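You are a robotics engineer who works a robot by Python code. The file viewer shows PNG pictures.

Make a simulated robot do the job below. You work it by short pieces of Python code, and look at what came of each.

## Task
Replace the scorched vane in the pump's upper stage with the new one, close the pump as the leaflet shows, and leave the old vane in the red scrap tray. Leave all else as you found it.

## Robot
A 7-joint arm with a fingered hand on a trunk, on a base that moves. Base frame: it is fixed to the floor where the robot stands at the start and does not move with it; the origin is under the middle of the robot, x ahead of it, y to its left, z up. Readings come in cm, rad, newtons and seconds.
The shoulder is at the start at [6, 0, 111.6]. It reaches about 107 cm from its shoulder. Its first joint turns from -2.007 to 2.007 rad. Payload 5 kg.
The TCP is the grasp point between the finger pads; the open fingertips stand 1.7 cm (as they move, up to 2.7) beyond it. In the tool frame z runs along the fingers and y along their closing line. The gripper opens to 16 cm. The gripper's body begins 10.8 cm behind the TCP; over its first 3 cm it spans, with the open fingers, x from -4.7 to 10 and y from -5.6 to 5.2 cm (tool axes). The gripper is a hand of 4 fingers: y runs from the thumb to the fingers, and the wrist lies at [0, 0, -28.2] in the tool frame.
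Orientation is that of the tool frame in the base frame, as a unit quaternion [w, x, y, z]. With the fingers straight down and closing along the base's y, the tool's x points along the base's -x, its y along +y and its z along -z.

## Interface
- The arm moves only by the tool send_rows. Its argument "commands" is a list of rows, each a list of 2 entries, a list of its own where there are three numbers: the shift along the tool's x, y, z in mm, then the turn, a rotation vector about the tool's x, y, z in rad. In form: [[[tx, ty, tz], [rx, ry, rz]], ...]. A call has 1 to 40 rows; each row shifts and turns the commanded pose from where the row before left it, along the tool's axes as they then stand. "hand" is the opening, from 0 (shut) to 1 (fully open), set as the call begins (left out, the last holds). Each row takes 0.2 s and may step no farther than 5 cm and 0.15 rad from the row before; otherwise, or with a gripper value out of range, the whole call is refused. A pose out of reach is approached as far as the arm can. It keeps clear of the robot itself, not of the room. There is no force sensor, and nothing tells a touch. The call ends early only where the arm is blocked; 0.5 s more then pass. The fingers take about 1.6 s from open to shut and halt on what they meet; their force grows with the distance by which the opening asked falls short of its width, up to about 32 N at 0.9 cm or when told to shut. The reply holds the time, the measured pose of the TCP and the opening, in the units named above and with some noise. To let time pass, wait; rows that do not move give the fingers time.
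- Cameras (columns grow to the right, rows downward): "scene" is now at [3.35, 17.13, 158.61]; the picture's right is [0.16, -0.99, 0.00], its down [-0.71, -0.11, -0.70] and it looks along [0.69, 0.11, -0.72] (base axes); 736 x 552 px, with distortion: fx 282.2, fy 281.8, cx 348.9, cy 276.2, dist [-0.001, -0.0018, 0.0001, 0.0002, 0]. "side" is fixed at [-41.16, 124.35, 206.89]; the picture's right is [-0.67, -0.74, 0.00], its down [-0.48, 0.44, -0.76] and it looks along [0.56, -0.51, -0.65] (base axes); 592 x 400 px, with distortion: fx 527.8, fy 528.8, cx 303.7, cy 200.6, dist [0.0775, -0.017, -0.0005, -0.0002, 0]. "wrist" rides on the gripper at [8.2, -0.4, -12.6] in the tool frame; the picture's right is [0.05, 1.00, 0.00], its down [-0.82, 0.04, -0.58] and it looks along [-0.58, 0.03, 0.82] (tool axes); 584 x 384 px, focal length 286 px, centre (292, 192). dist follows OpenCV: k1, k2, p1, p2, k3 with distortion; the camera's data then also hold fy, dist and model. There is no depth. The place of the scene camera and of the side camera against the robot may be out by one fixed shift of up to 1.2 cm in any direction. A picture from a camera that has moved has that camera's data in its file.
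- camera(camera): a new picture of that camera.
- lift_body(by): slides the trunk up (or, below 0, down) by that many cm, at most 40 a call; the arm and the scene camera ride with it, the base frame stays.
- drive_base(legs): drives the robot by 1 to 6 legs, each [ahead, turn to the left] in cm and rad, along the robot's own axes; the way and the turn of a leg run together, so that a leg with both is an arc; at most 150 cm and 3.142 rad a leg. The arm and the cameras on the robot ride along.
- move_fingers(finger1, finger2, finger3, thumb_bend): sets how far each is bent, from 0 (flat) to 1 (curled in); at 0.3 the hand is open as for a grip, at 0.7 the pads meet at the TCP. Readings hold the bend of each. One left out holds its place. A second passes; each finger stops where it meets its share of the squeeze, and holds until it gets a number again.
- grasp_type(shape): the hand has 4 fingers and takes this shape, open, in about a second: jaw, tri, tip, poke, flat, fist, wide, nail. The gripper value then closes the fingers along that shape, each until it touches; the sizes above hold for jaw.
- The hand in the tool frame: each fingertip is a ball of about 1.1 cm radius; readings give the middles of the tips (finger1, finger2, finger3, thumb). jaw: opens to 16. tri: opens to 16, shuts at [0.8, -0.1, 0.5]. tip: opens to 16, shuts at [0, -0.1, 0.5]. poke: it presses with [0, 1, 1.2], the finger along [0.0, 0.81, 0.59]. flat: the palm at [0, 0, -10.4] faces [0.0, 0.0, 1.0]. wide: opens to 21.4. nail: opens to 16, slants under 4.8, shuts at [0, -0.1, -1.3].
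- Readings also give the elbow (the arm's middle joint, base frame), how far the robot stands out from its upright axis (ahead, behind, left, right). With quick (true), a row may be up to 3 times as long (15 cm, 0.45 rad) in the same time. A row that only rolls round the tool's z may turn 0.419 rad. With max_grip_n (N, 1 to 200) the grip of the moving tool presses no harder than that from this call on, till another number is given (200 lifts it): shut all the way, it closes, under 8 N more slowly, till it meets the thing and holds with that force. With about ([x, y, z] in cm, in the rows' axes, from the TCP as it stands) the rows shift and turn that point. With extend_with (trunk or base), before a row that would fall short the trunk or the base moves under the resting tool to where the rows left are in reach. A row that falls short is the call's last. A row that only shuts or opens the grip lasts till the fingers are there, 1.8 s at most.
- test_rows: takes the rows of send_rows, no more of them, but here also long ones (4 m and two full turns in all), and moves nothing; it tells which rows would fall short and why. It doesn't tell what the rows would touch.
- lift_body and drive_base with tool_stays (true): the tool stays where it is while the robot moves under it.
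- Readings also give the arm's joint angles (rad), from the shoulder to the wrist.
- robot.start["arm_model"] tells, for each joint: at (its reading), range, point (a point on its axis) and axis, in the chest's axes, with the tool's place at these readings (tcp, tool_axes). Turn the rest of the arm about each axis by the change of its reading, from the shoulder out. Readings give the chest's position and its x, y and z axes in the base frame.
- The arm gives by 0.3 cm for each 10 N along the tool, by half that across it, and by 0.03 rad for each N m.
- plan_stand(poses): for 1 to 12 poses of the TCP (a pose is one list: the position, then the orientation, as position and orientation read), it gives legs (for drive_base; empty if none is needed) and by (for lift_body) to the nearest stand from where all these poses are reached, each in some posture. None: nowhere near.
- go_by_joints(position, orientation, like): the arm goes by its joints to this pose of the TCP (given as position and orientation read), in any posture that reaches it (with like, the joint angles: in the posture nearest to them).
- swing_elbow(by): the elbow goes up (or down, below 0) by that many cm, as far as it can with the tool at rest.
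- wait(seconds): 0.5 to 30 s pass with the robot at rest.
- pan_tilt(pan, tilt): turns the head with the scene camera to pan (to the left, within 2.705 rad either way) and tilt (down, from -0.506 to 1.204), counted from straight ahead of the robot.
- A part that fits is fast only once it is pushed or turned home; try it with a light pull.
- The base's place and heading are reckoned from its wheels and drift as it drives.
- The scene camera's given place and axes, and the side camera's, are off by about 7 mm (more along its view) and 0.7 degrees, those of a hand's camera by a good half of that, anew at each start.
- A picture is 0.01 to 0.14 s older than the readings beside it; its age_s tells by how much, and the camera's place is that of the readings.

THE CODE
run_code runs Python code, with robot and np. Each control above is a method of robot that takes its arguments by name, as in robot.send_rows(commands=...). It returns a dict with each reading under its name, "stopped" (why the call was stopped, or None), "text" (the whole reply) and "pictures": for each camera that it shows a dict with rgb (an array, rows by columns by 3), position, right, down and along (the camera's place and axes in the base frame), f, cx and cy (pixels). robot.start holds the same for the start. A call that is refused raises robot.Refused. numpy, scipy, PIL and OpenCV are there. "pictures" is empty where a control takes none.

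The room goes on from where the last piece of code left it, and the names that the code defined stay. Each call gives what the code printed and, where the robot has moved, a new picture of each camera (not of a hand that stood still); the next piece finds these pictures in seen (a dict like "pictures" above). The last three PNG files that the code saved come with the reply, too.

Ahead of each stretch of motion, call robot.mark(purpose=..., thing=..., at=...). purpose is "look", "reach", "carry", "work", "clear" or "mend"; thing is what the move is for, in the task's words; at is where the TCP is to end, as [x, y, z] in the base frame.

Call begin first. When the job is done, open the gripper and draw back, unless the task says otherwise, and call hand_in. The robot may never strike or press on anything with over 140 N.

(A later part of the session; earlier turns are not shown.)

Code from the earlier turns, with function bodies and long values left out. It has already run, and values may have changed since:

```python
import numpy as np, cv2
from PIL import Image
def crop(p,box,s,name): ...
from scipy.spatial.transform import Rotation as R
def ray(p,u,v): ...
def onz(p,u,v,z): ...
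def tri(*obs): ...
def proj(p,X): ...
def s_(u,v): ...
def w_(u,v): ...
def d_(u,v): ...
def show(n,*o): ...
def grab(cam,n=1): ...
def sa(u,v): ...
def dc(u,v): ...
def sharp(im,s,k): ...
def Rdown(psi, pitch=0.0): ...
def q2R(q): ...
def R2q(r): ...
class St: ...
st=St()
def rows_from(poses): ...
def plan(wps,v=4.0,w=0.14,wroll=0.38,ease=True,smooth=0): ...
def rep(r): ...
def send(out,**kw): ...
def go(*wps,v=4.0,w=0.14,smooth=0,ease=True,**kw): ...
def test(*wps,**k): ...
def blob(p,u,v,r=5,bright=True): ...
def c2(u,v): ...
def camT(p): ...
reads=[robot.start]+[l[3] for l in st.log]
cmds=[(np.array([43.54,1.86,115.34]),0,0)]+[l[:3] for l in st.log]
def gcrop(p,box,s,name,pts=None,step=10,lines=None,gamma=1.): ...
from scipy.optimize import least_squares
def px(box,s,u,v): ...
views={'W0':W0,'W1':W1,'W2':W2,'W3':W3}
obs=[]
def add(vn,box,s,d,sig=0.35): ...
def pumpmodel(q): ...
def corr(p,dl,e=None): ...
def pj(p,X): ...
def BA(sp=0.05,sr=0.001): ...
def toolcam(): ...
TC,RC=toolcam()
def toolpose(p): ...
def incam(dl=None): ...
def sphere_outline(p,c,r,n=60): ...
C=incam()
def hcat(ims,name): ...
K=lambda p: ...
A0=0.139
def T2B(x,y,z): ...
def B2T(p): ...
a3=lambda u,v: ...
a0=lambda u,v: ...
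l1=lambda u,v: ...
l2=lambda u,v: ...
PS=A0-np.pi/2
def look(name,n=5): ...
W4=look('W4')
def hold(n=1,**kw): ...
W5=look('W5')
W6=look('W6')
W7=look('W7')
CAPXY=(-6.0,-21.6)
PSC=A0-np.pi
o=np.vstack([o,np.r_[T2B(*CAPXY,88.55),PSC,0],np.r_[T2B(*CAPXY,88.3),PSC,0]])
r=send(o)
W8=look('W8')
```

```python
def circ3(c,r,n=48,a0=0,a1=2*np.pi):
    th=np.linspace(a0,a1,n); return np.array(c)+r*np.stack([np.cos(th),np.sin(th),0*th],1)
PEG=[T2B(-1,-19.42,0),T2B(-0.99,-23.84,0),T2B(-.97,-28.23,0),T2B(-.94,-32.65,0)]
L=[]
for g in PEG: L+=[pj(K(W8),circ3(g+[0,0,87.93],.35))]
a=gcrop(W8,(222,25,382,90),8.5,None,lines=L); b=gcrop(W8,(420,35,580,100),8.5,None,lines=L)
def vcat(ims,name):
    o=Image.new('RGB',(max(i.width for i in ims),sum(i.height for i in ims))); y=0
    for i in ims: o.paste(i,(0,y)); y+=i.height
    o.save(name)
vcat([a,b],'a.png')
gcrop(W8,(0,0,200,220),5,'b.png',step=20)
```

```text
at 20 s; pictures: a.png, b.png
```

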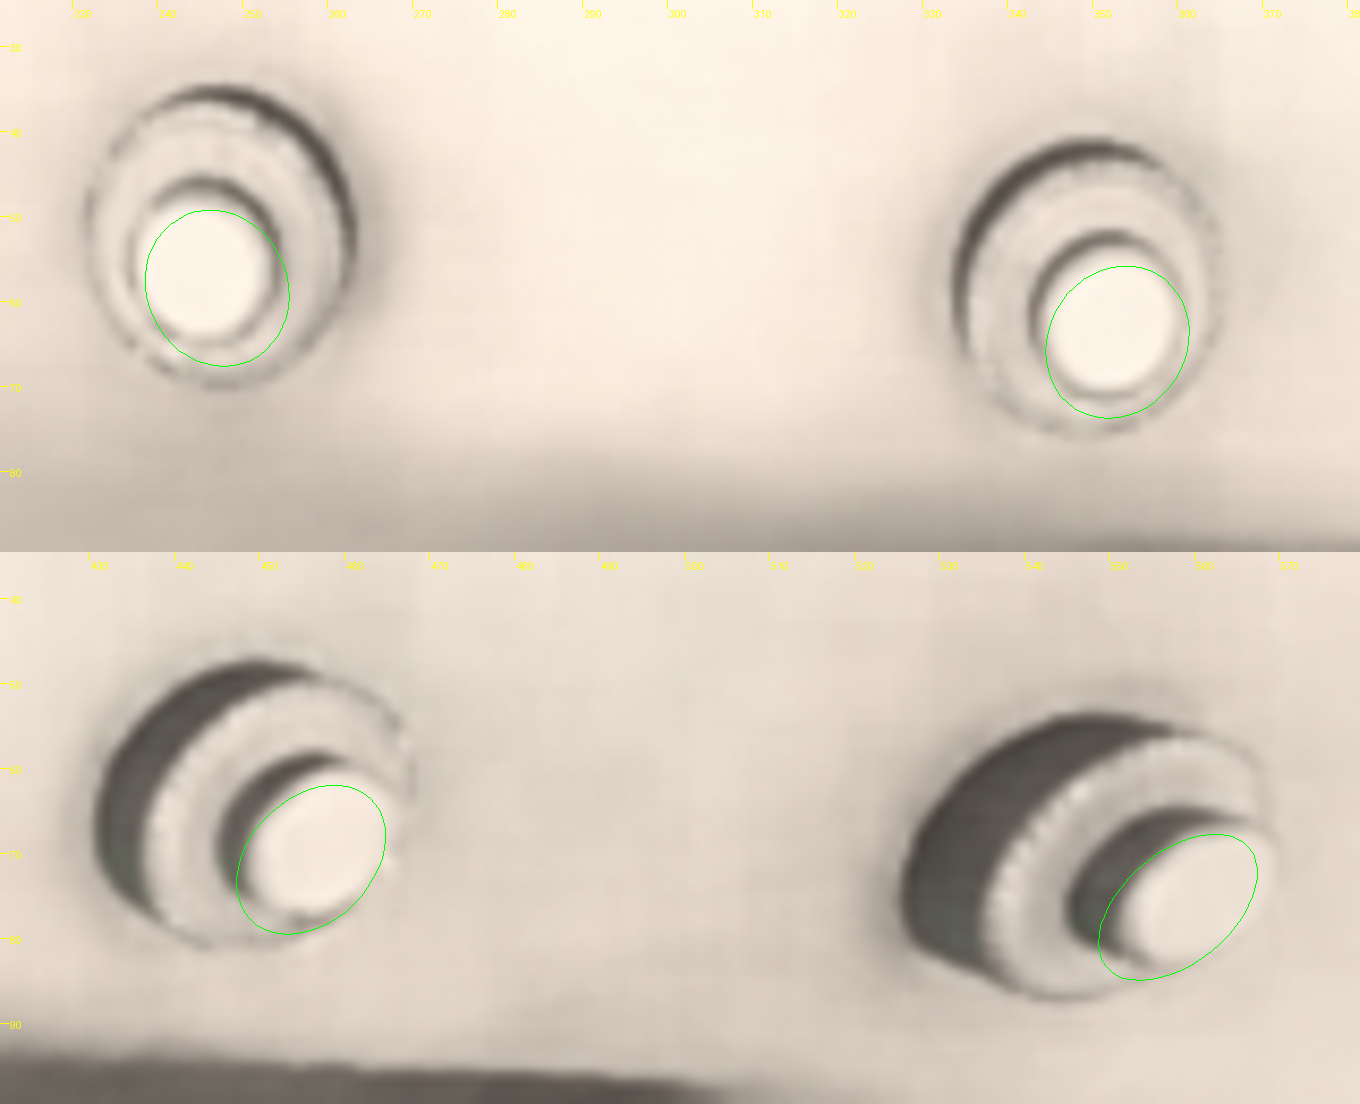

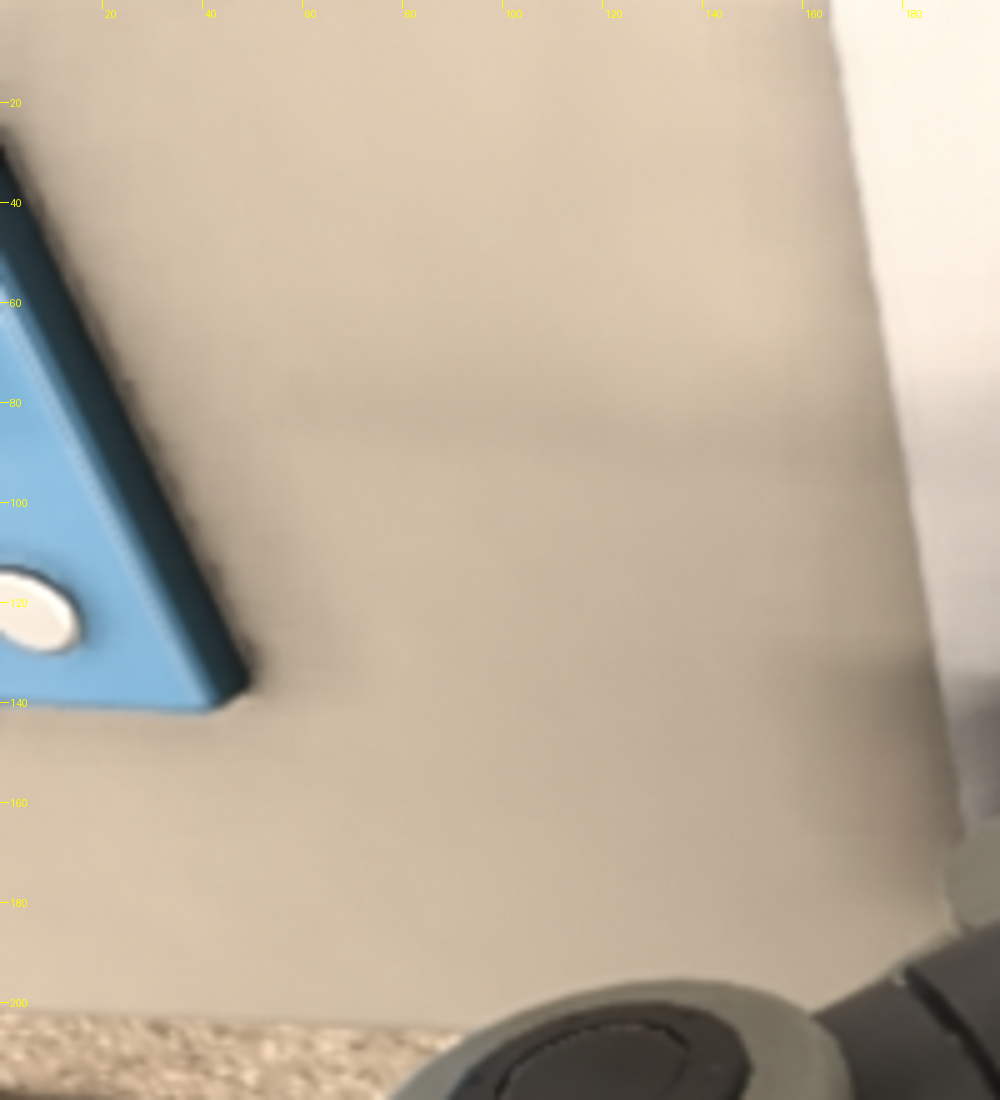

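```python
from scipy.ndimage import map_coordinates, gaussian_filter1d
def gray(p,ch=None):
    f=p['f32']; return f.mean(2) if ch is None else f@np.array(ch,np.float32)
def edges(g,uv,nrm,rng=2.5,pol=-1,minG=6):
    # pol=-1: brighter inside (normal points out); 0: either
    s=np.arange(-rng-1,rng+1.01,0.25)
    t=np.stack([-nrm[:,1],nrm[:,0]],1); pr=0
    for o in (-.6,0,.6):
        q=uv[:,None,:]+s[None,:,None]*nrm[:,None,:]+o*t[:,None,:]
        pr=pr+map_coordinates(g,[q[...,1],q[...,0]],order=3,mode='nearest',prefilter=True)/3
    d=gaussian_filter1d(pr,1.5,axis=1,order=1)*4
    d=np.abs(d) if pol==0 else d*pol
    d[:,:4]=0; d[:,-4:]=0
    i=d.argmax(1); k=np.arange(len(i)); a,b,c=d[k,i-1],d[k,i],d[k,np.minimum(i+1,len(s)-1)]
    off=s[i]+0.25*np.clip(0.5*(a-c)/(a-2*b+c-1e-9),-1,1)
    ok=(b>minG)&(i>4)&(i<len(s)-5)
    return uv+off[:,None]*nrm,ok,b
def fitmodel(cam,g,model,x0,pol=-1,rngs=(3,2,1.2),minG=6,prior=None,mask=None):
    """model(x)-> (P,Pn): 3D points and points nudged along the tangent (ccw seen from above), or (P,Pn,Pout)"""
    x=np.array(x0,float)
    for rng in rngs:
        P_,Pt,Po=model(x); uv=pj(cam,P_); t=pj(cam,Pt)-uv; t/=np.linalg.norm(t,axis=1)[:,None]
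        n=np.stack([t[:,1],-t[:,0]],1); n*=np.sign(((pj(cam,Po)-uv)*n).sum(1))[:,None]
        u0,v0=np.floor(uv.min(0)-12).clip(0).astype(int); u1,v1=np.ceil(uv.max(0)+12).astype(int)
        sub=g[v0:v1,u0:u1]
        if np.ndim(pol)==0: e,ok,G=edges(sub,uv-[u0,v0],n,rng,pol,minG)
        else:
            e=np.zeros_like(uv);ok=np.zeros(len(uv),bool);G=np.zeros(len(uv))
            for pl in set(pol):
                m=np.array(pol)==pl; e[m],ok[m],G[m]=edges(sub,uv[m]-[u0,v0],n[m],rng,pl,minG)
        e=e+[u0,v0]
        if mask is not None: ok&=mask(uv)
        w=np.clip(G/25,0.2,1)[ok]
        def f(x):
            r=((pj(cam,model(x)[0])-e)*n).sum(1)[ok]*w
            if prior is not None: r=np.r_[r,(x-np.array(x0))/np.array(prior)*0.3]
            return r
        s=least_squares(f,x,loss='cauchy',f_scale=0.35); x=s.x
    return x,dict(n=int(ok.sum()),N=len(ok),rms=float(np.sqrt(np.median(s.fun**2))),e=e[ok])
def hexpts(c,af,ang,k=5,sides=range(6),Rm=None):
    P_=[];T_=[];O_=[]
    for i in sides:
        a=ang+i*np.pi/3; n=np.array([np.cos(a),np.sin(a),0]); t=np.array([-n[1],n[0],0])
        for s in np.linspace(-.36,.36,k): P_.append(n*af/2+t*s*af/np.sqrt(3)); T_.append(t); O_.append(n)
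    P_,T_,O_=map(np.array,(P_,T_,O_))
    if Rm is not None: P_,T_,O_=Rm.apply(P_),Rm.apply(T_),Rm.apply(O_)
    P_=P_+c; return P_,P_+.01*T_,P_+.01*O_
def hexline(c,af,ang):
    a=ang+np.pi/6+np.arange(7)*np.pi/3; return np.array(c)+af/np.sqrt(3)*np.stack([np.cos(a),np.sin(a),0*a],1)
def cirpts(c,r,n=36,a0=0,a1=None):
    th=np.linspace(a0,a0+2*np.pi,n,endpoint=False) if a1 is None else np.linspace(a0,a1,n)
    N=np.stack([np.cos(th),np.sin(th),0*th],1); T=np.stack([-N[:,1],N[:,0],0*th],1); P_=np.array(c)+r*N
    return P_,P_+.01*T,P_+.01*N
SG={'NL':(-1,1),'FL':(1,1),'NR':(-1,-1),'FR':(1,-1)}
STUD={k:T2B(i*1.891,j*4.081,0) for k,(i,j) in SG.items()}
ZN=98.49
ims=[]; auto=[]
for vn in ['W2','W3','W4','W5','W7']:
    cam=K(views[vn]); g=gray(views[vn])
    for k in SG:
        if vn=='W7' and k[1]=='R': continue
        x,i=fitmodel(cam,g,lambda x:hexpts([x[0],x[1],ZN],x[2],x[3]),[*STUD[k][:2],1.3,A0+np.pi/2],rngs=(1.8,1.2,1.))
        print(vn,k,B2T([x[0],x[1],ZN]),(x[:2]-STUD[k][:2]).round(3),x[2].round(3),(x[3]-A0-np.pi/2).round(3),i['n'],round(i['rms'],2))
        auto.append((vn,'n'+k,*pj(cam,[x[0],x[1],ZN])[0],0.25))
```

```text
W2 NL [-1.87  4.06 98.49] [ 0.019 -0.016] 1.24 0.001 30 0.19
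W2 FL [ 1.9   4.06 98.49] [ 0.015 -0.016] 1.275 -0.018 30 0.16
W2 NR [-1.88 -4.1  98.49] [ 0.012 -0.018] 1.277 -0.013 30 0.18
W2 FR [ 1.9  -4.1  98.49] [ 0.008 -0.019] 1.253 0.039 30 0.14
W3 NL [-1.89  4.06 98.49] [ 0.007 -0.017] 1.219 0.015 29 0.12
W3 FL [ 1.9   4.08 98.49] [0.008 0.001] 1.23 0.028 30 0.17
W3 NR [-1.89 -4.08 98.49] [0.002 0.005] 1.265 0.019 30 0.07
W3 FR [ 1.9  -4.07 98.49] [0.003 0.012] 1.262 0.007 30 0.11
W4 NL [-1.86  4.06 98.49] [ 0.035 -0.02 ] 1.342 -0.025 11 0.17
W4 FL [ 1.93  4.03 98.49] [ 0.044 -0.047] 1.292 0.097 15 0.07
W4 NR [-1.74 -4.14 98.49] [ 0.154 -0.037] 1.263 0.007 30 0.13
W4 FR [ 2.03 -4.14 98.49] [ 0.146 -0.039] 1.247 0.018 30 0.18
W5 NL [-1.81  4.12 98.49] [0.07  0.046] 1.305 0.011 16 0.11
W5 FL [ 1.97  4.13 98.49] [0.072 0.062] 1.266 0.04 20 0.14
W5 NR [-1.75 -3.95 98.49] [0.117 0.151] 1.253 -0.044 29 0.19
W5 FR [ 2.01 -3.95 98.49] [0.099 0.144] 1.229 0.005 30 0.19
W7 NL [-1.82  4.15 98.49] [0.058 0.077] 1.25 -0.008 25 0.28
W7 FL [ 1.98  4.15 98.49] [0.074 0.077] 1.224 0.009 29 0.26
at 20 s; pictures: none, as the robot has not moved
```

```python
# refit nuts per view from a better start
auto=[]
for vn in ['W2','W3','W4','W5','W7']:
    cam=K(views[vn]); g=gray(views[vn])
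    for k in SG:
        if vn=='W7' and k[1]=='R': continue
        best=None
        for dx in (-.08,0,.08):
          for dy in (-.08,0,.08):
            x,i=fitmodel(cam,g,lambda x:hexpts([x[0],x[1],ZN],1.255,A0+np.pi/2),STUD[k][:2]+[dx,dy],rngs=(1.8,1.2,1.))
            sc=i['n']-20*i['rms']
            if best is None or sc>best[0]: best=(sc,x,i)
        _,x,i=best
        print(vn,k,(x[:2]-STUD[k][:2]).round(3),i['n'],round(i['rms'],2))
        auto.append((vn,'n'+k,*pj(cam,[x[0],x[1],ZN])[0],0.25))
vcat([gcrop(W4,(215,0,385,30),8,None),gcrop(W4,(215,210,400,330),7,None,gamma=2)],'a.png')
vcat([gcrop(W5,(215,0,385,30),8,None),gcrop(W5,(205,220,400,340),7,None,gamma=2)],'b.png')
vcat([gcrop(W7,(215,0,385,30),8,None),gcrop(W7,(205,205,400,325),7,None,gamma=2)],'c.png')
```

```text
W2 NL [ 0.025 -0.009] 27 0.15
W2 FL [ 0.014 -0.017] 30 0.22
W2 NR [ 0.012 -0.02 ] 30 0.17
W2 FR [ 0.007 -0.017] 30 0.18
W3 NL [-0.006  0.001] 28 0.19
W3 FL [0.017 0.008] 28 0.22
W3 NR [0.002 0.003] 30 0.1
W3 FR [0.002 0.01 ] 30 0.13
W4 NL [ 0.147 -0.048] 26 0.14
Traceback (most recent call last):
  File "code25", line 11, in <module>
    x,i=fitmodel(cam,g,lambda x:hexpts([x[0],x[1],ZN],1.255,A0+np.pi/2),STUD[k][:2]+[dx,dy],rngs=(1.8,1.2,1.))
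        ~~~~~~~~^^^^^^^^^^^^^^^^^^^^^^^^^^^^^^^^^^^^^^^^^^^^^^^^^^^^^^^^^^^^^^^^^^^^^^^^^^^^^^^^^^^^^^^^^^^^^^
  File "code24", line 27, in fitmodel
    if np.ndim(pol)==0: e,ok,G=edges(sub,uv-[u0,v0],n,rng,pol,minG)
                               ~~~~~^^^^^^^^^^^^^^^^^^^^^^^^^^^^^^^
  File "code24", line 11, in edges
    pr=pr+map_coordinates(g,[q[...,1],q[...,0]],order=3,mode='nearest',prefilter=True)/3
          ~~~~~~~~~~~~~~~^^^^^^^^^^^^^^^^^^^^^^^^^^^^^^^^^^^^^^^^^^^^^^^^^^^^^^^^^^^^^
ValueError: can't extend empty axis 0 using modes other than 'constant' or 'empty'
at 20 s; pictures: none, as the robot has not moved
```

```python
def cat(L): return tuple(np.vstack([l[i] for l in L]) for i in range(3))
auto=[]
for vn in ['W2','W3','W4','W5','W7']:
    cam=K(views[vn]); g=gray(views[vn]); ks=[k for k in SG if not(vn=='W7' and k[1]=='R')]
    best=None
    for dx in (-.1,0,.1):
      for dy in (-.1,0,.1):
        x,i=fitmodel(cam,g,lambda x:cat([hexpts(STUD[k]+[x[0],x[1],ZN],1.255,A0+np.pi/2) for k in ks]),[dx,dy],rngs=(1.8,1.2),prior=[.3,.3])
        sc=i['n']-20*i['rms']
        if best is None or sc>best[0]: best=(sc,x,i)
    x0=best[1]
    for k in ks:
        x,i=fitmodel(cam,g,lambda x:hexpts([x[0],x[1],ZN],1.255,A0+np.pi/2),STUD[k][:2]+x0,rngs=(1.5,1.2,1.),prior=[.3,.3])
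        print(vn,k,(x[:2]-STUD[k][:2]).round(3),i['n'],round(i['rms'],2))
        auto.append((vn,'n'+k,*pj(cam,[x[0],x[1],ZN])[0],0.25))
vcat([gcrop(W4,(215,0,385,30),7,None),gcrop(W4,(215,210,400,330),7,None,gamma=2)],'a.png')
vcat([gcrop(W5,(215,0,385,30),7,None),gcrop(W5,(205,220,400,340),7,None,gamma=2)],'b.png')
vcat([gcrop(W7,(215,0,385,30),7,None),gcrop(W7,(205,205,400,325),7,None,gamma=2)],'c.png')
```

```text
W2 NL [ 0.025 -0.009] 27 0.15
W2 FL [ 0.014 -0.017] 30 0.2
W2 NR [ 0.012 -0.02 ] 30 0.15
W2 FR [ 0.007 -0.017] 30 0.16
W3 NL [-0.006  0.001] 28 0.18
W3 FL [0.023 0.011] 26 0.15
W3 NR [0.002 0.003] 30 0.09
W3 FR [0.002 0.01 ] 30 0.1
W4 NL [ 0.147 -0.048] 26 0.12
W4 FL [ 0.161 -0.041] 25 0.25
W4 NR [ 0.154 -0.038] 30 0.11
W4 FR [ 0.147 -0.042] 30 0.18
W5 NL [0.134 0.089] 21 0.22
W5 FL [0.132 0.074] 23 0.16
W5 NR [0.124 0.147] 30 0.24
W5 FR [0.11 0.15] 28 0.14
W7 NL [0.065 0.075] 30 0.28
W7 FL [0.098 0.094] 25 0.21
at 20 s; pictures: a.png, b.png, c.png
```

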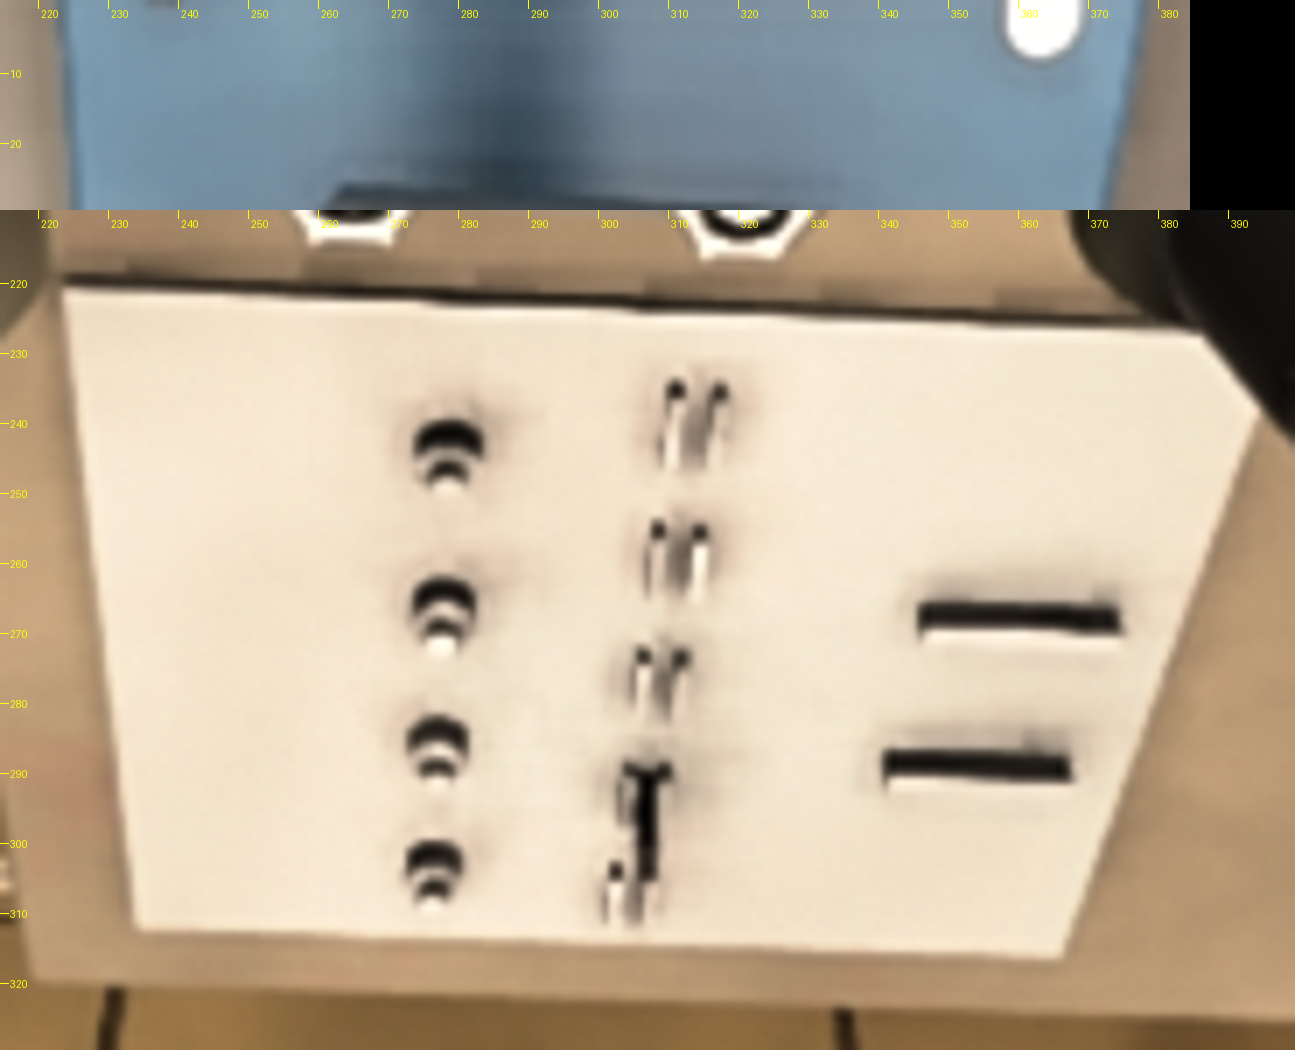

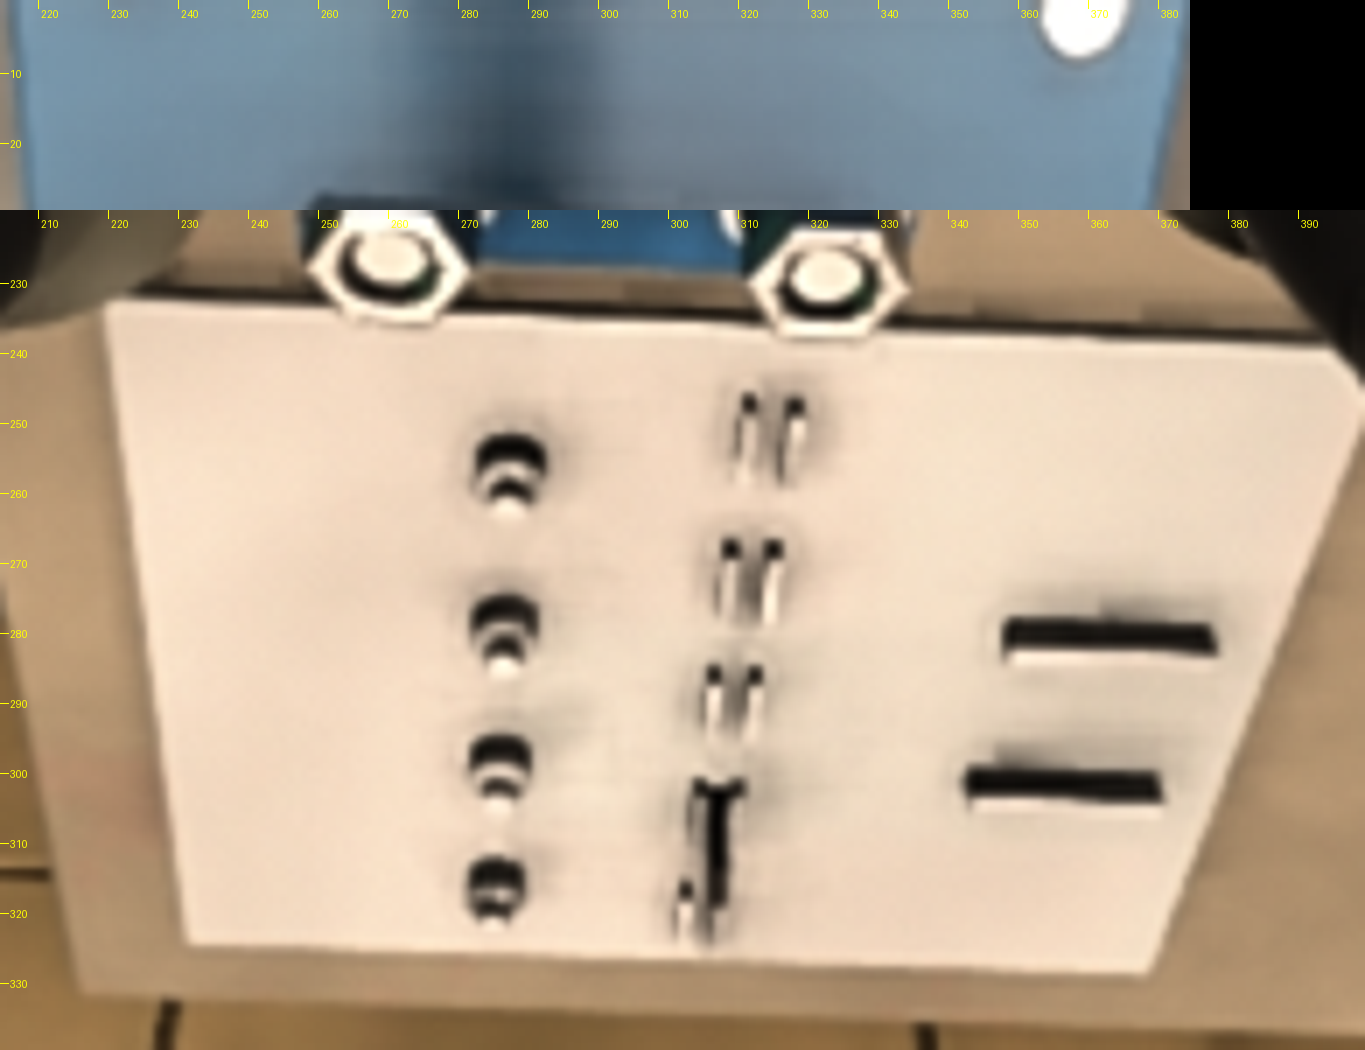

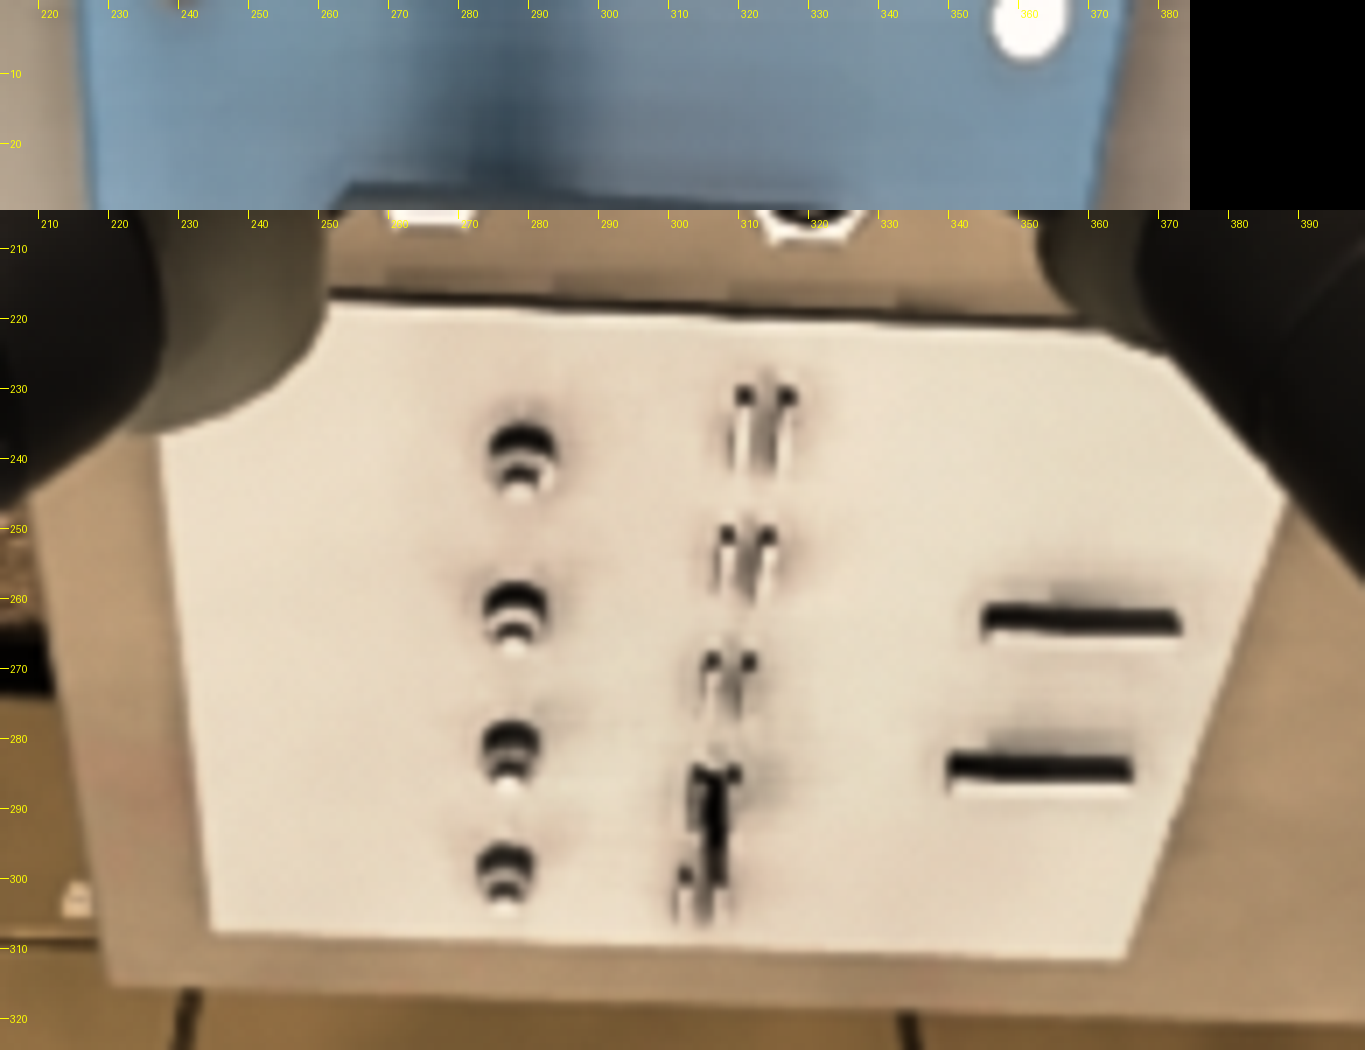

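```python
obs=[o for o in obs if not o[1].startswith('n')]+auto
def add2(vn,box,s,d,sig,dy=0): add(vn,box,s,{k:(u,v-dy) for k,(u,v) in d.items()},sig)
add2('W4',(215,210),7,{'mNL':(62,289),'mNR':(136,929),'mFR':(1061,957),'p1':(447,491),'p2':(441,645),'p3':(436,781),'p4':(433,904)},.4,210)
add2('W5',(205,220),7,{'mNL':(103,301),'mNR':(187,943),'mFR':(1149,974),'p1':(507,507),'p2':(504,666),'p3':(498,805)},.4,210)
add2('W7',(205,205),7,{'mNR':(211,931),'mFR':(1126,961),'p1':(518,490),'p2':(513,645),'p3':(507,782),'p4':(505,904)},.4,210)
for vn,(u,v) in {'W4':(1039,20),'W5':(1083,15),'W7':(1029,18)}.items(): add(vn,(215,0),7,{'bFL':(u,v)},.6)
add('W3',(262,212),11,{'p1':(212,292),'p2':(204,535),'p3':(196,746),'p4':(189,937)},.4)
add('W0',(248,150),11,{'p1':(1061,190),'p2':(758,211),'p3':(461,235),'p4':(164,259)},.4)
add('W8',(222,25),8.5,{'p1':(203,268),'p2':(1112,322)},.3); add2('W8',(420,35),8.5,{'p3':(321,845),'p4':(1201,893)},.35,552)
add('W8',(0,0),5,{'bNR':(32,612)},.7)
for vn,rd,cm in zip(['W0','W1','W2','W3'],reads,cmds): views[vn]['rd']=rd; views[vn]['cmd']=cm
def model2(q):
    o=pumpmodel(q); px0,py0,dx,dy,pz=q[19:24]
    for i in range(4): o['p%d'%(i+1)]=np.array([px0+i*dx,py0+i*dy,pz])
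    return o
q0=np.r_[56.898,30.176,0.139,1.891,4.081,98.489,98.806,2.864,5.255,97.111,4.794,7.292,87.232,63.541,4.846,0.142,10.956,9.966,86.545,58.6,10.81,.63,-4.37,87.93]
def mkcam(t,Q,ct,cR):
    M=(Q*cR).as_matrix(); return dict(position=t+Q.apply(ct),right=M[:,0],down=M[:,1],along=M[:,2],f=285.9,cx=292.,cy=192.)
def BA2(vs,scmd=.08,srd=.06,sg=.06,verbose=True):
    nq=len(q0)
    def unpack(x):
        ct=TC+x[nq:nq+3]; cR=R.from_rotvec(x[nq+3:nq+6])*RC; gt=TC+x[nq+6:nq+9]; gR=R.from_rotvec(x[nq+9:nq+12])*RC
        E=x[nq+12:].reshape(-1,6); return ct,cR,gt,gR,E
    base=[(views[v]['cmd'][0],Rdown(*views[v]['cmd'][1:]),q2R(views[v]['rd']['orientation']),R.from_matrix(camT(views[v])[0])) for v in vs]
    def res(x,parts=False):
        o=model2(x[:nq]); ct,cR,gt,gR,E=unpack(x); r=[]; V={}; P_=[]
        for i,v in enumerate(vs):
            p=views[v]; t=base[i][0]+E[i,:3]; Q=R.from_rotvec(E[i,3:])*base[i][1]; V[v]=mkcam(t,Q,ct,cR)
            a=np.r_[np.array(p['rd']['position'])-t,(base[i][2]*Q.inv()).as_rotvec()]
            Qg=base[i][3]*gR.inv(); b=np.r_[p['position']-Qg.apply(gt)-t,(Qg*Q.inv()).as_rotvec()]
            P_.append((E[i],a,b))
            r+=list(E[i,:3]/scmd)+list(E[i,3:]/.003)+list(a[:3]/srd)+list(a[3:]/.002)+list(b[:3]/sg)+list(b[3:]/.002)
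        r+=list((ct-gt)/.25)+list((cR*gR.inv()).as_rotvec()/.005)
        # fingertip sighting ties the camera's height to the tool: pinch centre seen in W6
        c0=mkcam(np.zeros(3),R.identity(),ct,cR)
        r+=list((pj(c0,[0,2.12,.6])[0]-FT[0])/.8)+list((pj(c0,[0,-2.1,.35])[0]-FT[1])/.8)
        n0=len(r)
        for vn,k,u,v,s in obs:
            if vn in V: r+=list((pj(V[vn],o[k])[0]-[u,v])/s)
        return (P_,n0) if parts else np.array(r)
    s=least_squares(res,np.r_[q0,np.zeros(12+6*len(vs))]); sd=np.sqrt(np.diag(np.linalg.inv(s.jac.T@s.jac)))
    ct,cR,gt,gR,E=unpack(s.x); P_,n0=res(s.x,True)
    print('cost',2*s.cost,(s.fun[n0:]**2).sum(),len(s.fun)-n0); print(s.x[:nq].round(3)); print(sd[:nq].round(3)); print('cam',ct.round(3),sd[nq:nq+6].round(4),s.x[nq+3:nq+6].round(4),'given',gt.round(3))
    if verbose:
        for v,(e,a,b) in zip(vs,P_): print(v,'true-cmd',e[:3].round(2),(e[3:]*1e3).round(1),'| rd-true',a[:3].round(2),(a[3:]*1e3).round(1),'| giv-true',b[:3].round(2),(b[3:]*1e3).round(1))
    return s,ct,cR,gt,gR
# fingertip ball centres in W6
g=gray(W6,[1,0,-1]); 
print(pj(C,[[0,2.12,.6],[0,-2.1,.35]]))
gcrop(W6,(225,135,370,215),9,'a.png',lines=[sphere_outline(C,[0,2.12,.6],1.),sphere_outline(C,[0,-2.1,.35],1.15)],gamma=.6)
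```

```text
[[334.1833374  172.57903761]
 [254.15240886 171.43632299]]
at 20 s; pictures: a.png
```

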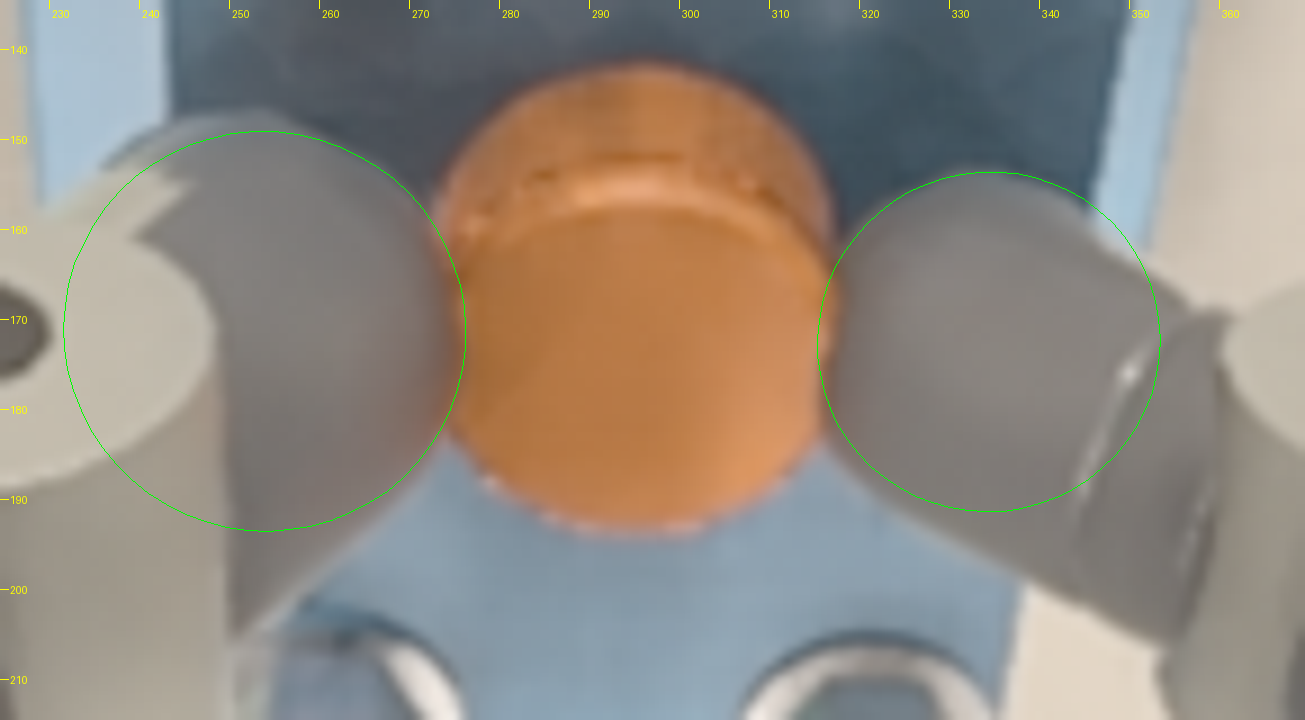

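```python
FT=np.array([[334.3,173.0],[253.3,170.6]])
VS=['W0','W1','W2','W3','W4','W5','W7','W8']
s2,CT,CR,GT,GR=BA2(VS)
```

```text
cost 132.2054050685625 44.41306895706086 152
[57.047 30.134  0.138  1.9    4.086 98.328 98.64   2.866  5.255 96.946  4.79   7.273 87.105 63.621  4.855  0.14  10.938  9.945 86.561 58.724 10.845  0.615
 -4.365 87.839]
[0.025 0.027 0.002 0.006 0.012 0.072 0.082 0.012 0.016 0.078 0.013 0.015 0.08  0.048 0.054 0.002 0.028 0.03  0.092 0.032 0.035 0.009 0.014 0.081]
cam [  7.772  -0.456 -12.226] [0.041  0.0307 0.0677 0.001  0.0013 0.0015] [ 0.0019 -0.0051  0.0011] given [  8.2    -0.497 -12.553]
W0 true-cmd [-0.03  0.04 -0.01] [-1.2 -0.5 -0.4] | rd-true [ 0.02  0.07 -0.03] [1.2 0.5 0.4] | giv-true [-0.07 -0.03  0.04] [-0.4 -0.5  0.5]
W1 true-cmd [-0.12  0.05 -0.09] [-0.1  4.9 -4.5] | rd-true [-0.03 -0.06  0.03] [ 1.   0.5 -0.6] | giv-true [-0.02  0.09 -0.06] [-1.2  1.2 -0.9]
W2 true-cmd [-0.14  0.04  0.01] [ 2.1 -2.2  1.9] | rd-true [-0.   -0.   -0.03] [1.8 1.3 2.3] | giv-true [-0.06  0.01  0.02] [ 0.7 -0.2 -0.4]
W3 true-cmd [ 0.    0.06 -0.09] [ 1.9 -1.6 -2. ] | rd-true [-0.01 -0.05  0.02] [-0.4  0.3 -0.7] | giv-true [-0.1  -0.03  0.02] [-0.1  0.8  0.1]
W4 true-cmd [-0.05  0.01  0.03] [ 1.4 -1.7  1.9] | rd-true [ 0.  0. -0.] [0.1 0.3 0.7] | giv-true [ 0.05 -0.08 -0.01] [-1.1 -0.6  0.2]
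W5 true-cmd [ 0.02 -0.16 -0.01] [ 0.8 -0.1  2.2] | rd-true [-0.09 -0.07 -0.01] [0.5 1.6 0.4] | giv-true [ 0.03  0.02 -0.09] [-0.1 -1.3 -0.4]
W7 true-cmd [-0.12 -0.02  0.07] [ 0.1 -2.5  2.5] | rd-true [ 0.    0.06 -0.01] [ 0.1 -0.3  0.1] | giv-true [-0.04  0.05  0.04] [ 0.4 -0.5 -0.7]
W8 true-cmd [-0.24 -0.13  0.02] [ 3.  -1.4  3.4] | rd-true [ 0.02 -0.04 -0.02] [-0.9 -0.4 -0.2] | giv-true [-0.09 -0.02  0.07] [ 0.3 -0.8  1.7]
at 20 s; pictures: none, as the robot has not moved
```

```python
q=s2.x
PC=q[:2].copy(); A0=0.1385; EX=np.array([np.cos(A0),np.sin(A0),0]); EY=np.array([-np.sin(A0),np.cos(A0),0])
STUD={k:T2B(i*1.9,j*4.086,0) for k,(i,j) in SG.items()}; ZN=98.33; ZC=96.95; ZM=86.56
PEG=[np.array([q[19]+i*q[21],q[20]+i*q[22],0]) for i in range(4)]; ZP=87.84
TC,RC=GT,GR
CAMT=mkcam(np.zeros(3),R.identity(),CT,CR)
def est(p):
    tg,Qg=toolpose(p); tr=np.array(p['rd']['position']); Qr=q2R(p['rd']['orientation']); c=p['cmd']; Qc=Rdown(c[1],c[2])
    t=.44*tg+.44*tr+.12*c[0]; Q=R.from_rotvec(.45*(Qg*Qc.inv()).as_rotvec()+.4*(Qr*Qc.inv()).as_rotvec())*Qc
    return t,Q
def K(p): t,Q=est(p); return mkcam(t,Q,CT,CR)
def look(name,n=5):
    p=grab('wrist',n); views[name]=p
    p['rd']={k:v for k,v in st.last.items() if k!='pictures'};p['cmd']=(st.p.copy(),st.psi,st.pitch)
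    t,Q=est(p); print(name,'tool',B2T(t),'dev',(t-st.p).round(3),((Q*st.R.inv()).as_rotvec()*1e3).round(1)); return p
CAPPOS=st.p+s2.x[-6:-3]; print('cap at',CAPPOS,B2T(CAPPOS))
D=np.pi/180
robot.mark(purpose='clear',thing='orange cap',at=list(st.p+[0,0,4]))
r=hold(1,hand=0.21)
robot.mark(purpose='reach',thing='near right nut',at=list(STUD['NR']+[0,0,98.6]))
p0=st.p.copy()
r=go((p0+[0,0,5],PSC),(T2B(-5,-17,100.5),PSC-.3),(STUD['NR']+[0,0,101.2],A0-240*D),smooth=2.5)
print(r['fingertips'],r['joint angles'])
W9=look('W9')
def nutlines(cam,ks=SG,z=None,ang=None): return [pj(cam,hexline(STUD[k]+[0,0,z or ZN],1.255,A0+np.pi/2 if ang is None else ang)) for k in ks]
gcrop(W9,(200,90,420,260),6,'a.png',lines=nutlines(K(W9)))
```

```text
cap at [53.70875797  7.82647443 88.31841838] [ -6.39 -21.63  88.32]
t 21.2 pos [53.77, 7.92, 88.33] err [-0.18 -0.04  0.03] rot [ 0.002 -0.002  0.007] w 3.53 stop None
t 23.9 pos [55.62, 25.64, 101.19] err [-0.11 -0.19 -0.01] rot [-0.004  0.002 -0.002] w 3.4 stop None
[[3.06, 12.51, -1.48], [0.0, 2.79, 0.72], [-3.02, 12.49, -1.52], [-0.01, -2.95, 0.46]] [-0.808, 0.461, -0.429, 1.655, -0.145, 1.267, 2.449]
W9 tool [ -2.12  -4.21 101.1 ] dev [-0.198 -0.151 -0.099] [-3.3  1.  -2.5]
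at 24 s; pictures: scene, wrist, side, a.png
```

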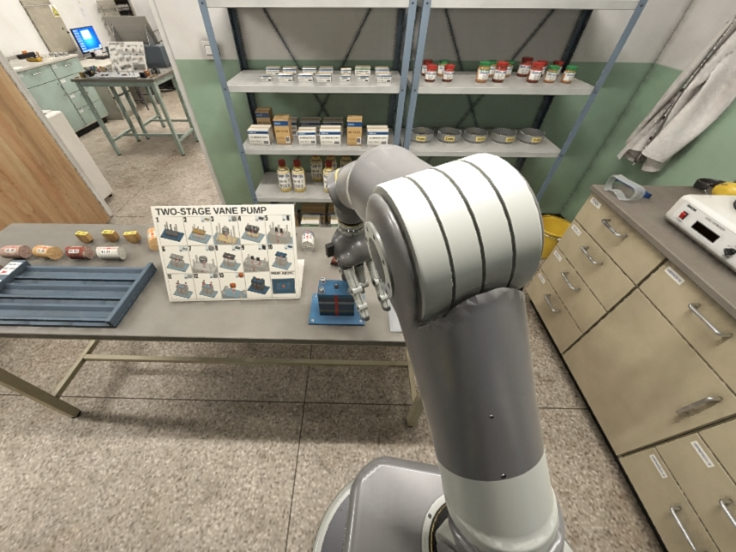

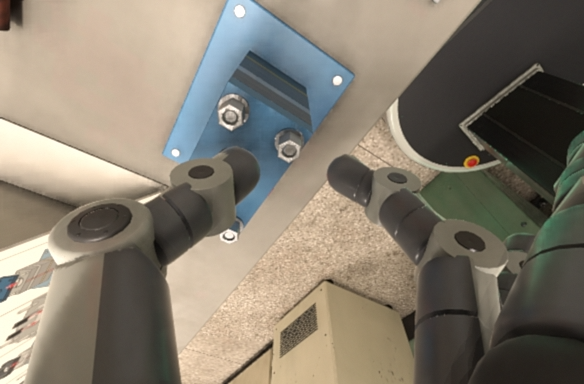

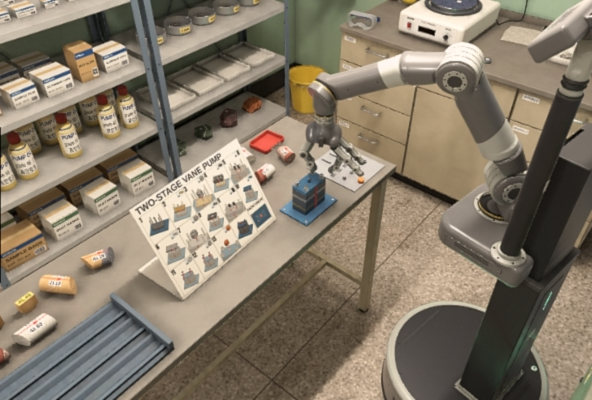

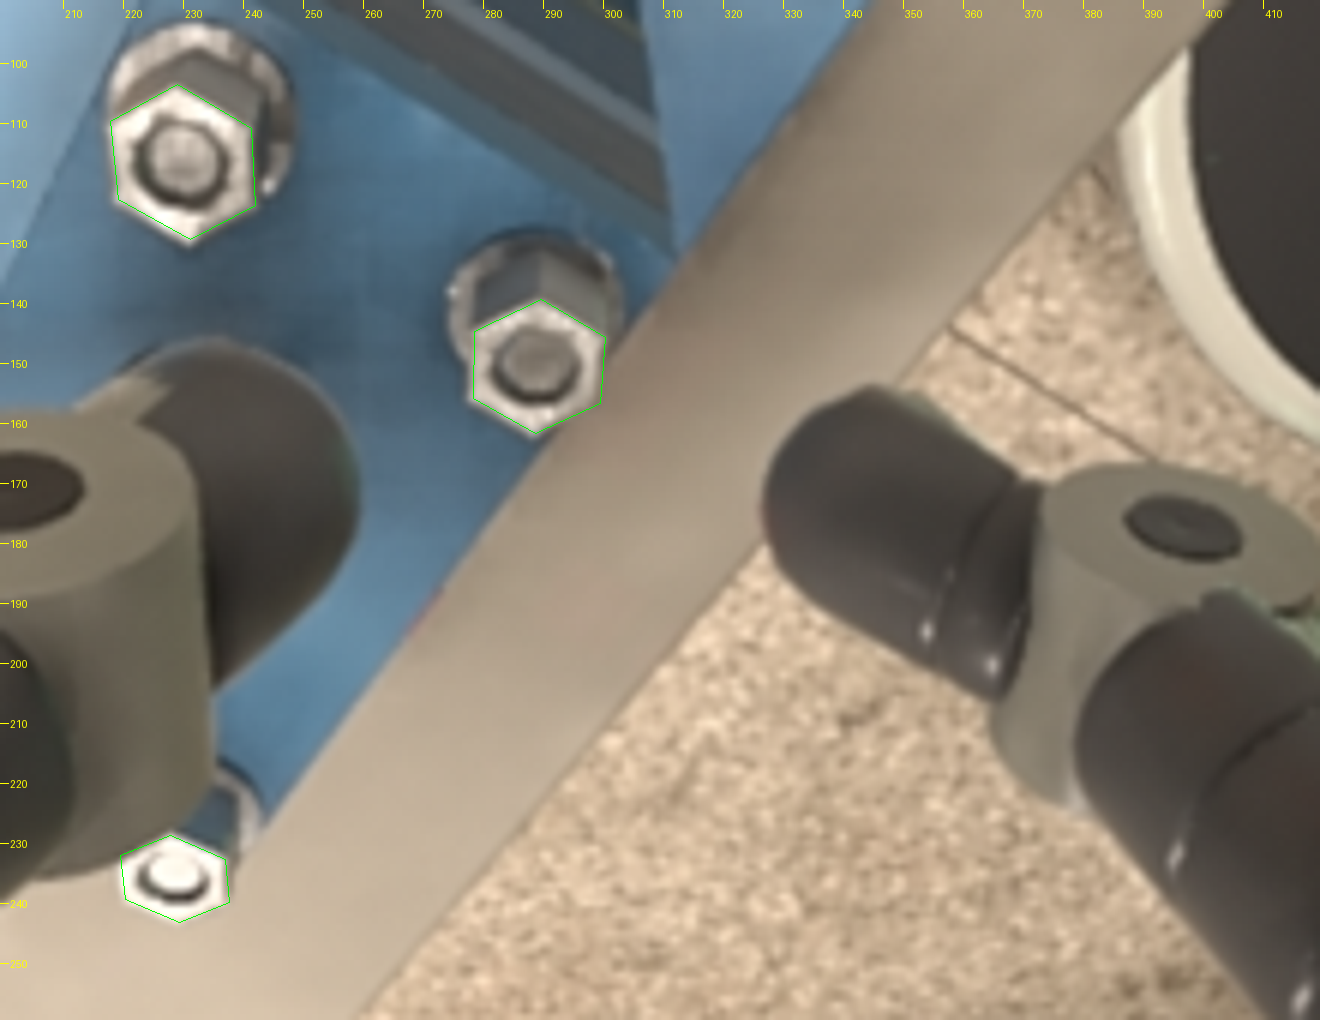

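```python
def dev(p): return est(p)[0]-p['cmd'][0]
B=dev(W9)
r=go((STUD['NR']+[0,0,98.65]-B,A0-240*D),v=0.7,hand=0.125)
print(r['fingertips'])
W10=look('W10')
gcrop(W10,(210,100,380,230),7,'a.png',lines=nutlines(K(W10),['NR','FR']),pts=pj(CAMT,[[0,0,0.3]]),gamma=.7)
```

```text
t 25.4 pos [55.81, 25.82, 98.87] err [-0.12 -0.16  0.12] rot [-0.004  0.002  0.   ] w 1.99 stop None
[[3.06, 12.51, -1.48], [0.04, 2.2, 0.7], [-3.02, 12.49, -1.52], [-0.03, -2.23, 0.4]]
W10 tool [-1.9  -4.1  98.83] dev [-0.199 -0.164  0.078] [-3.2  1.   0.3]
at 25 s; pictures: scene, wrist, side, a.png
```

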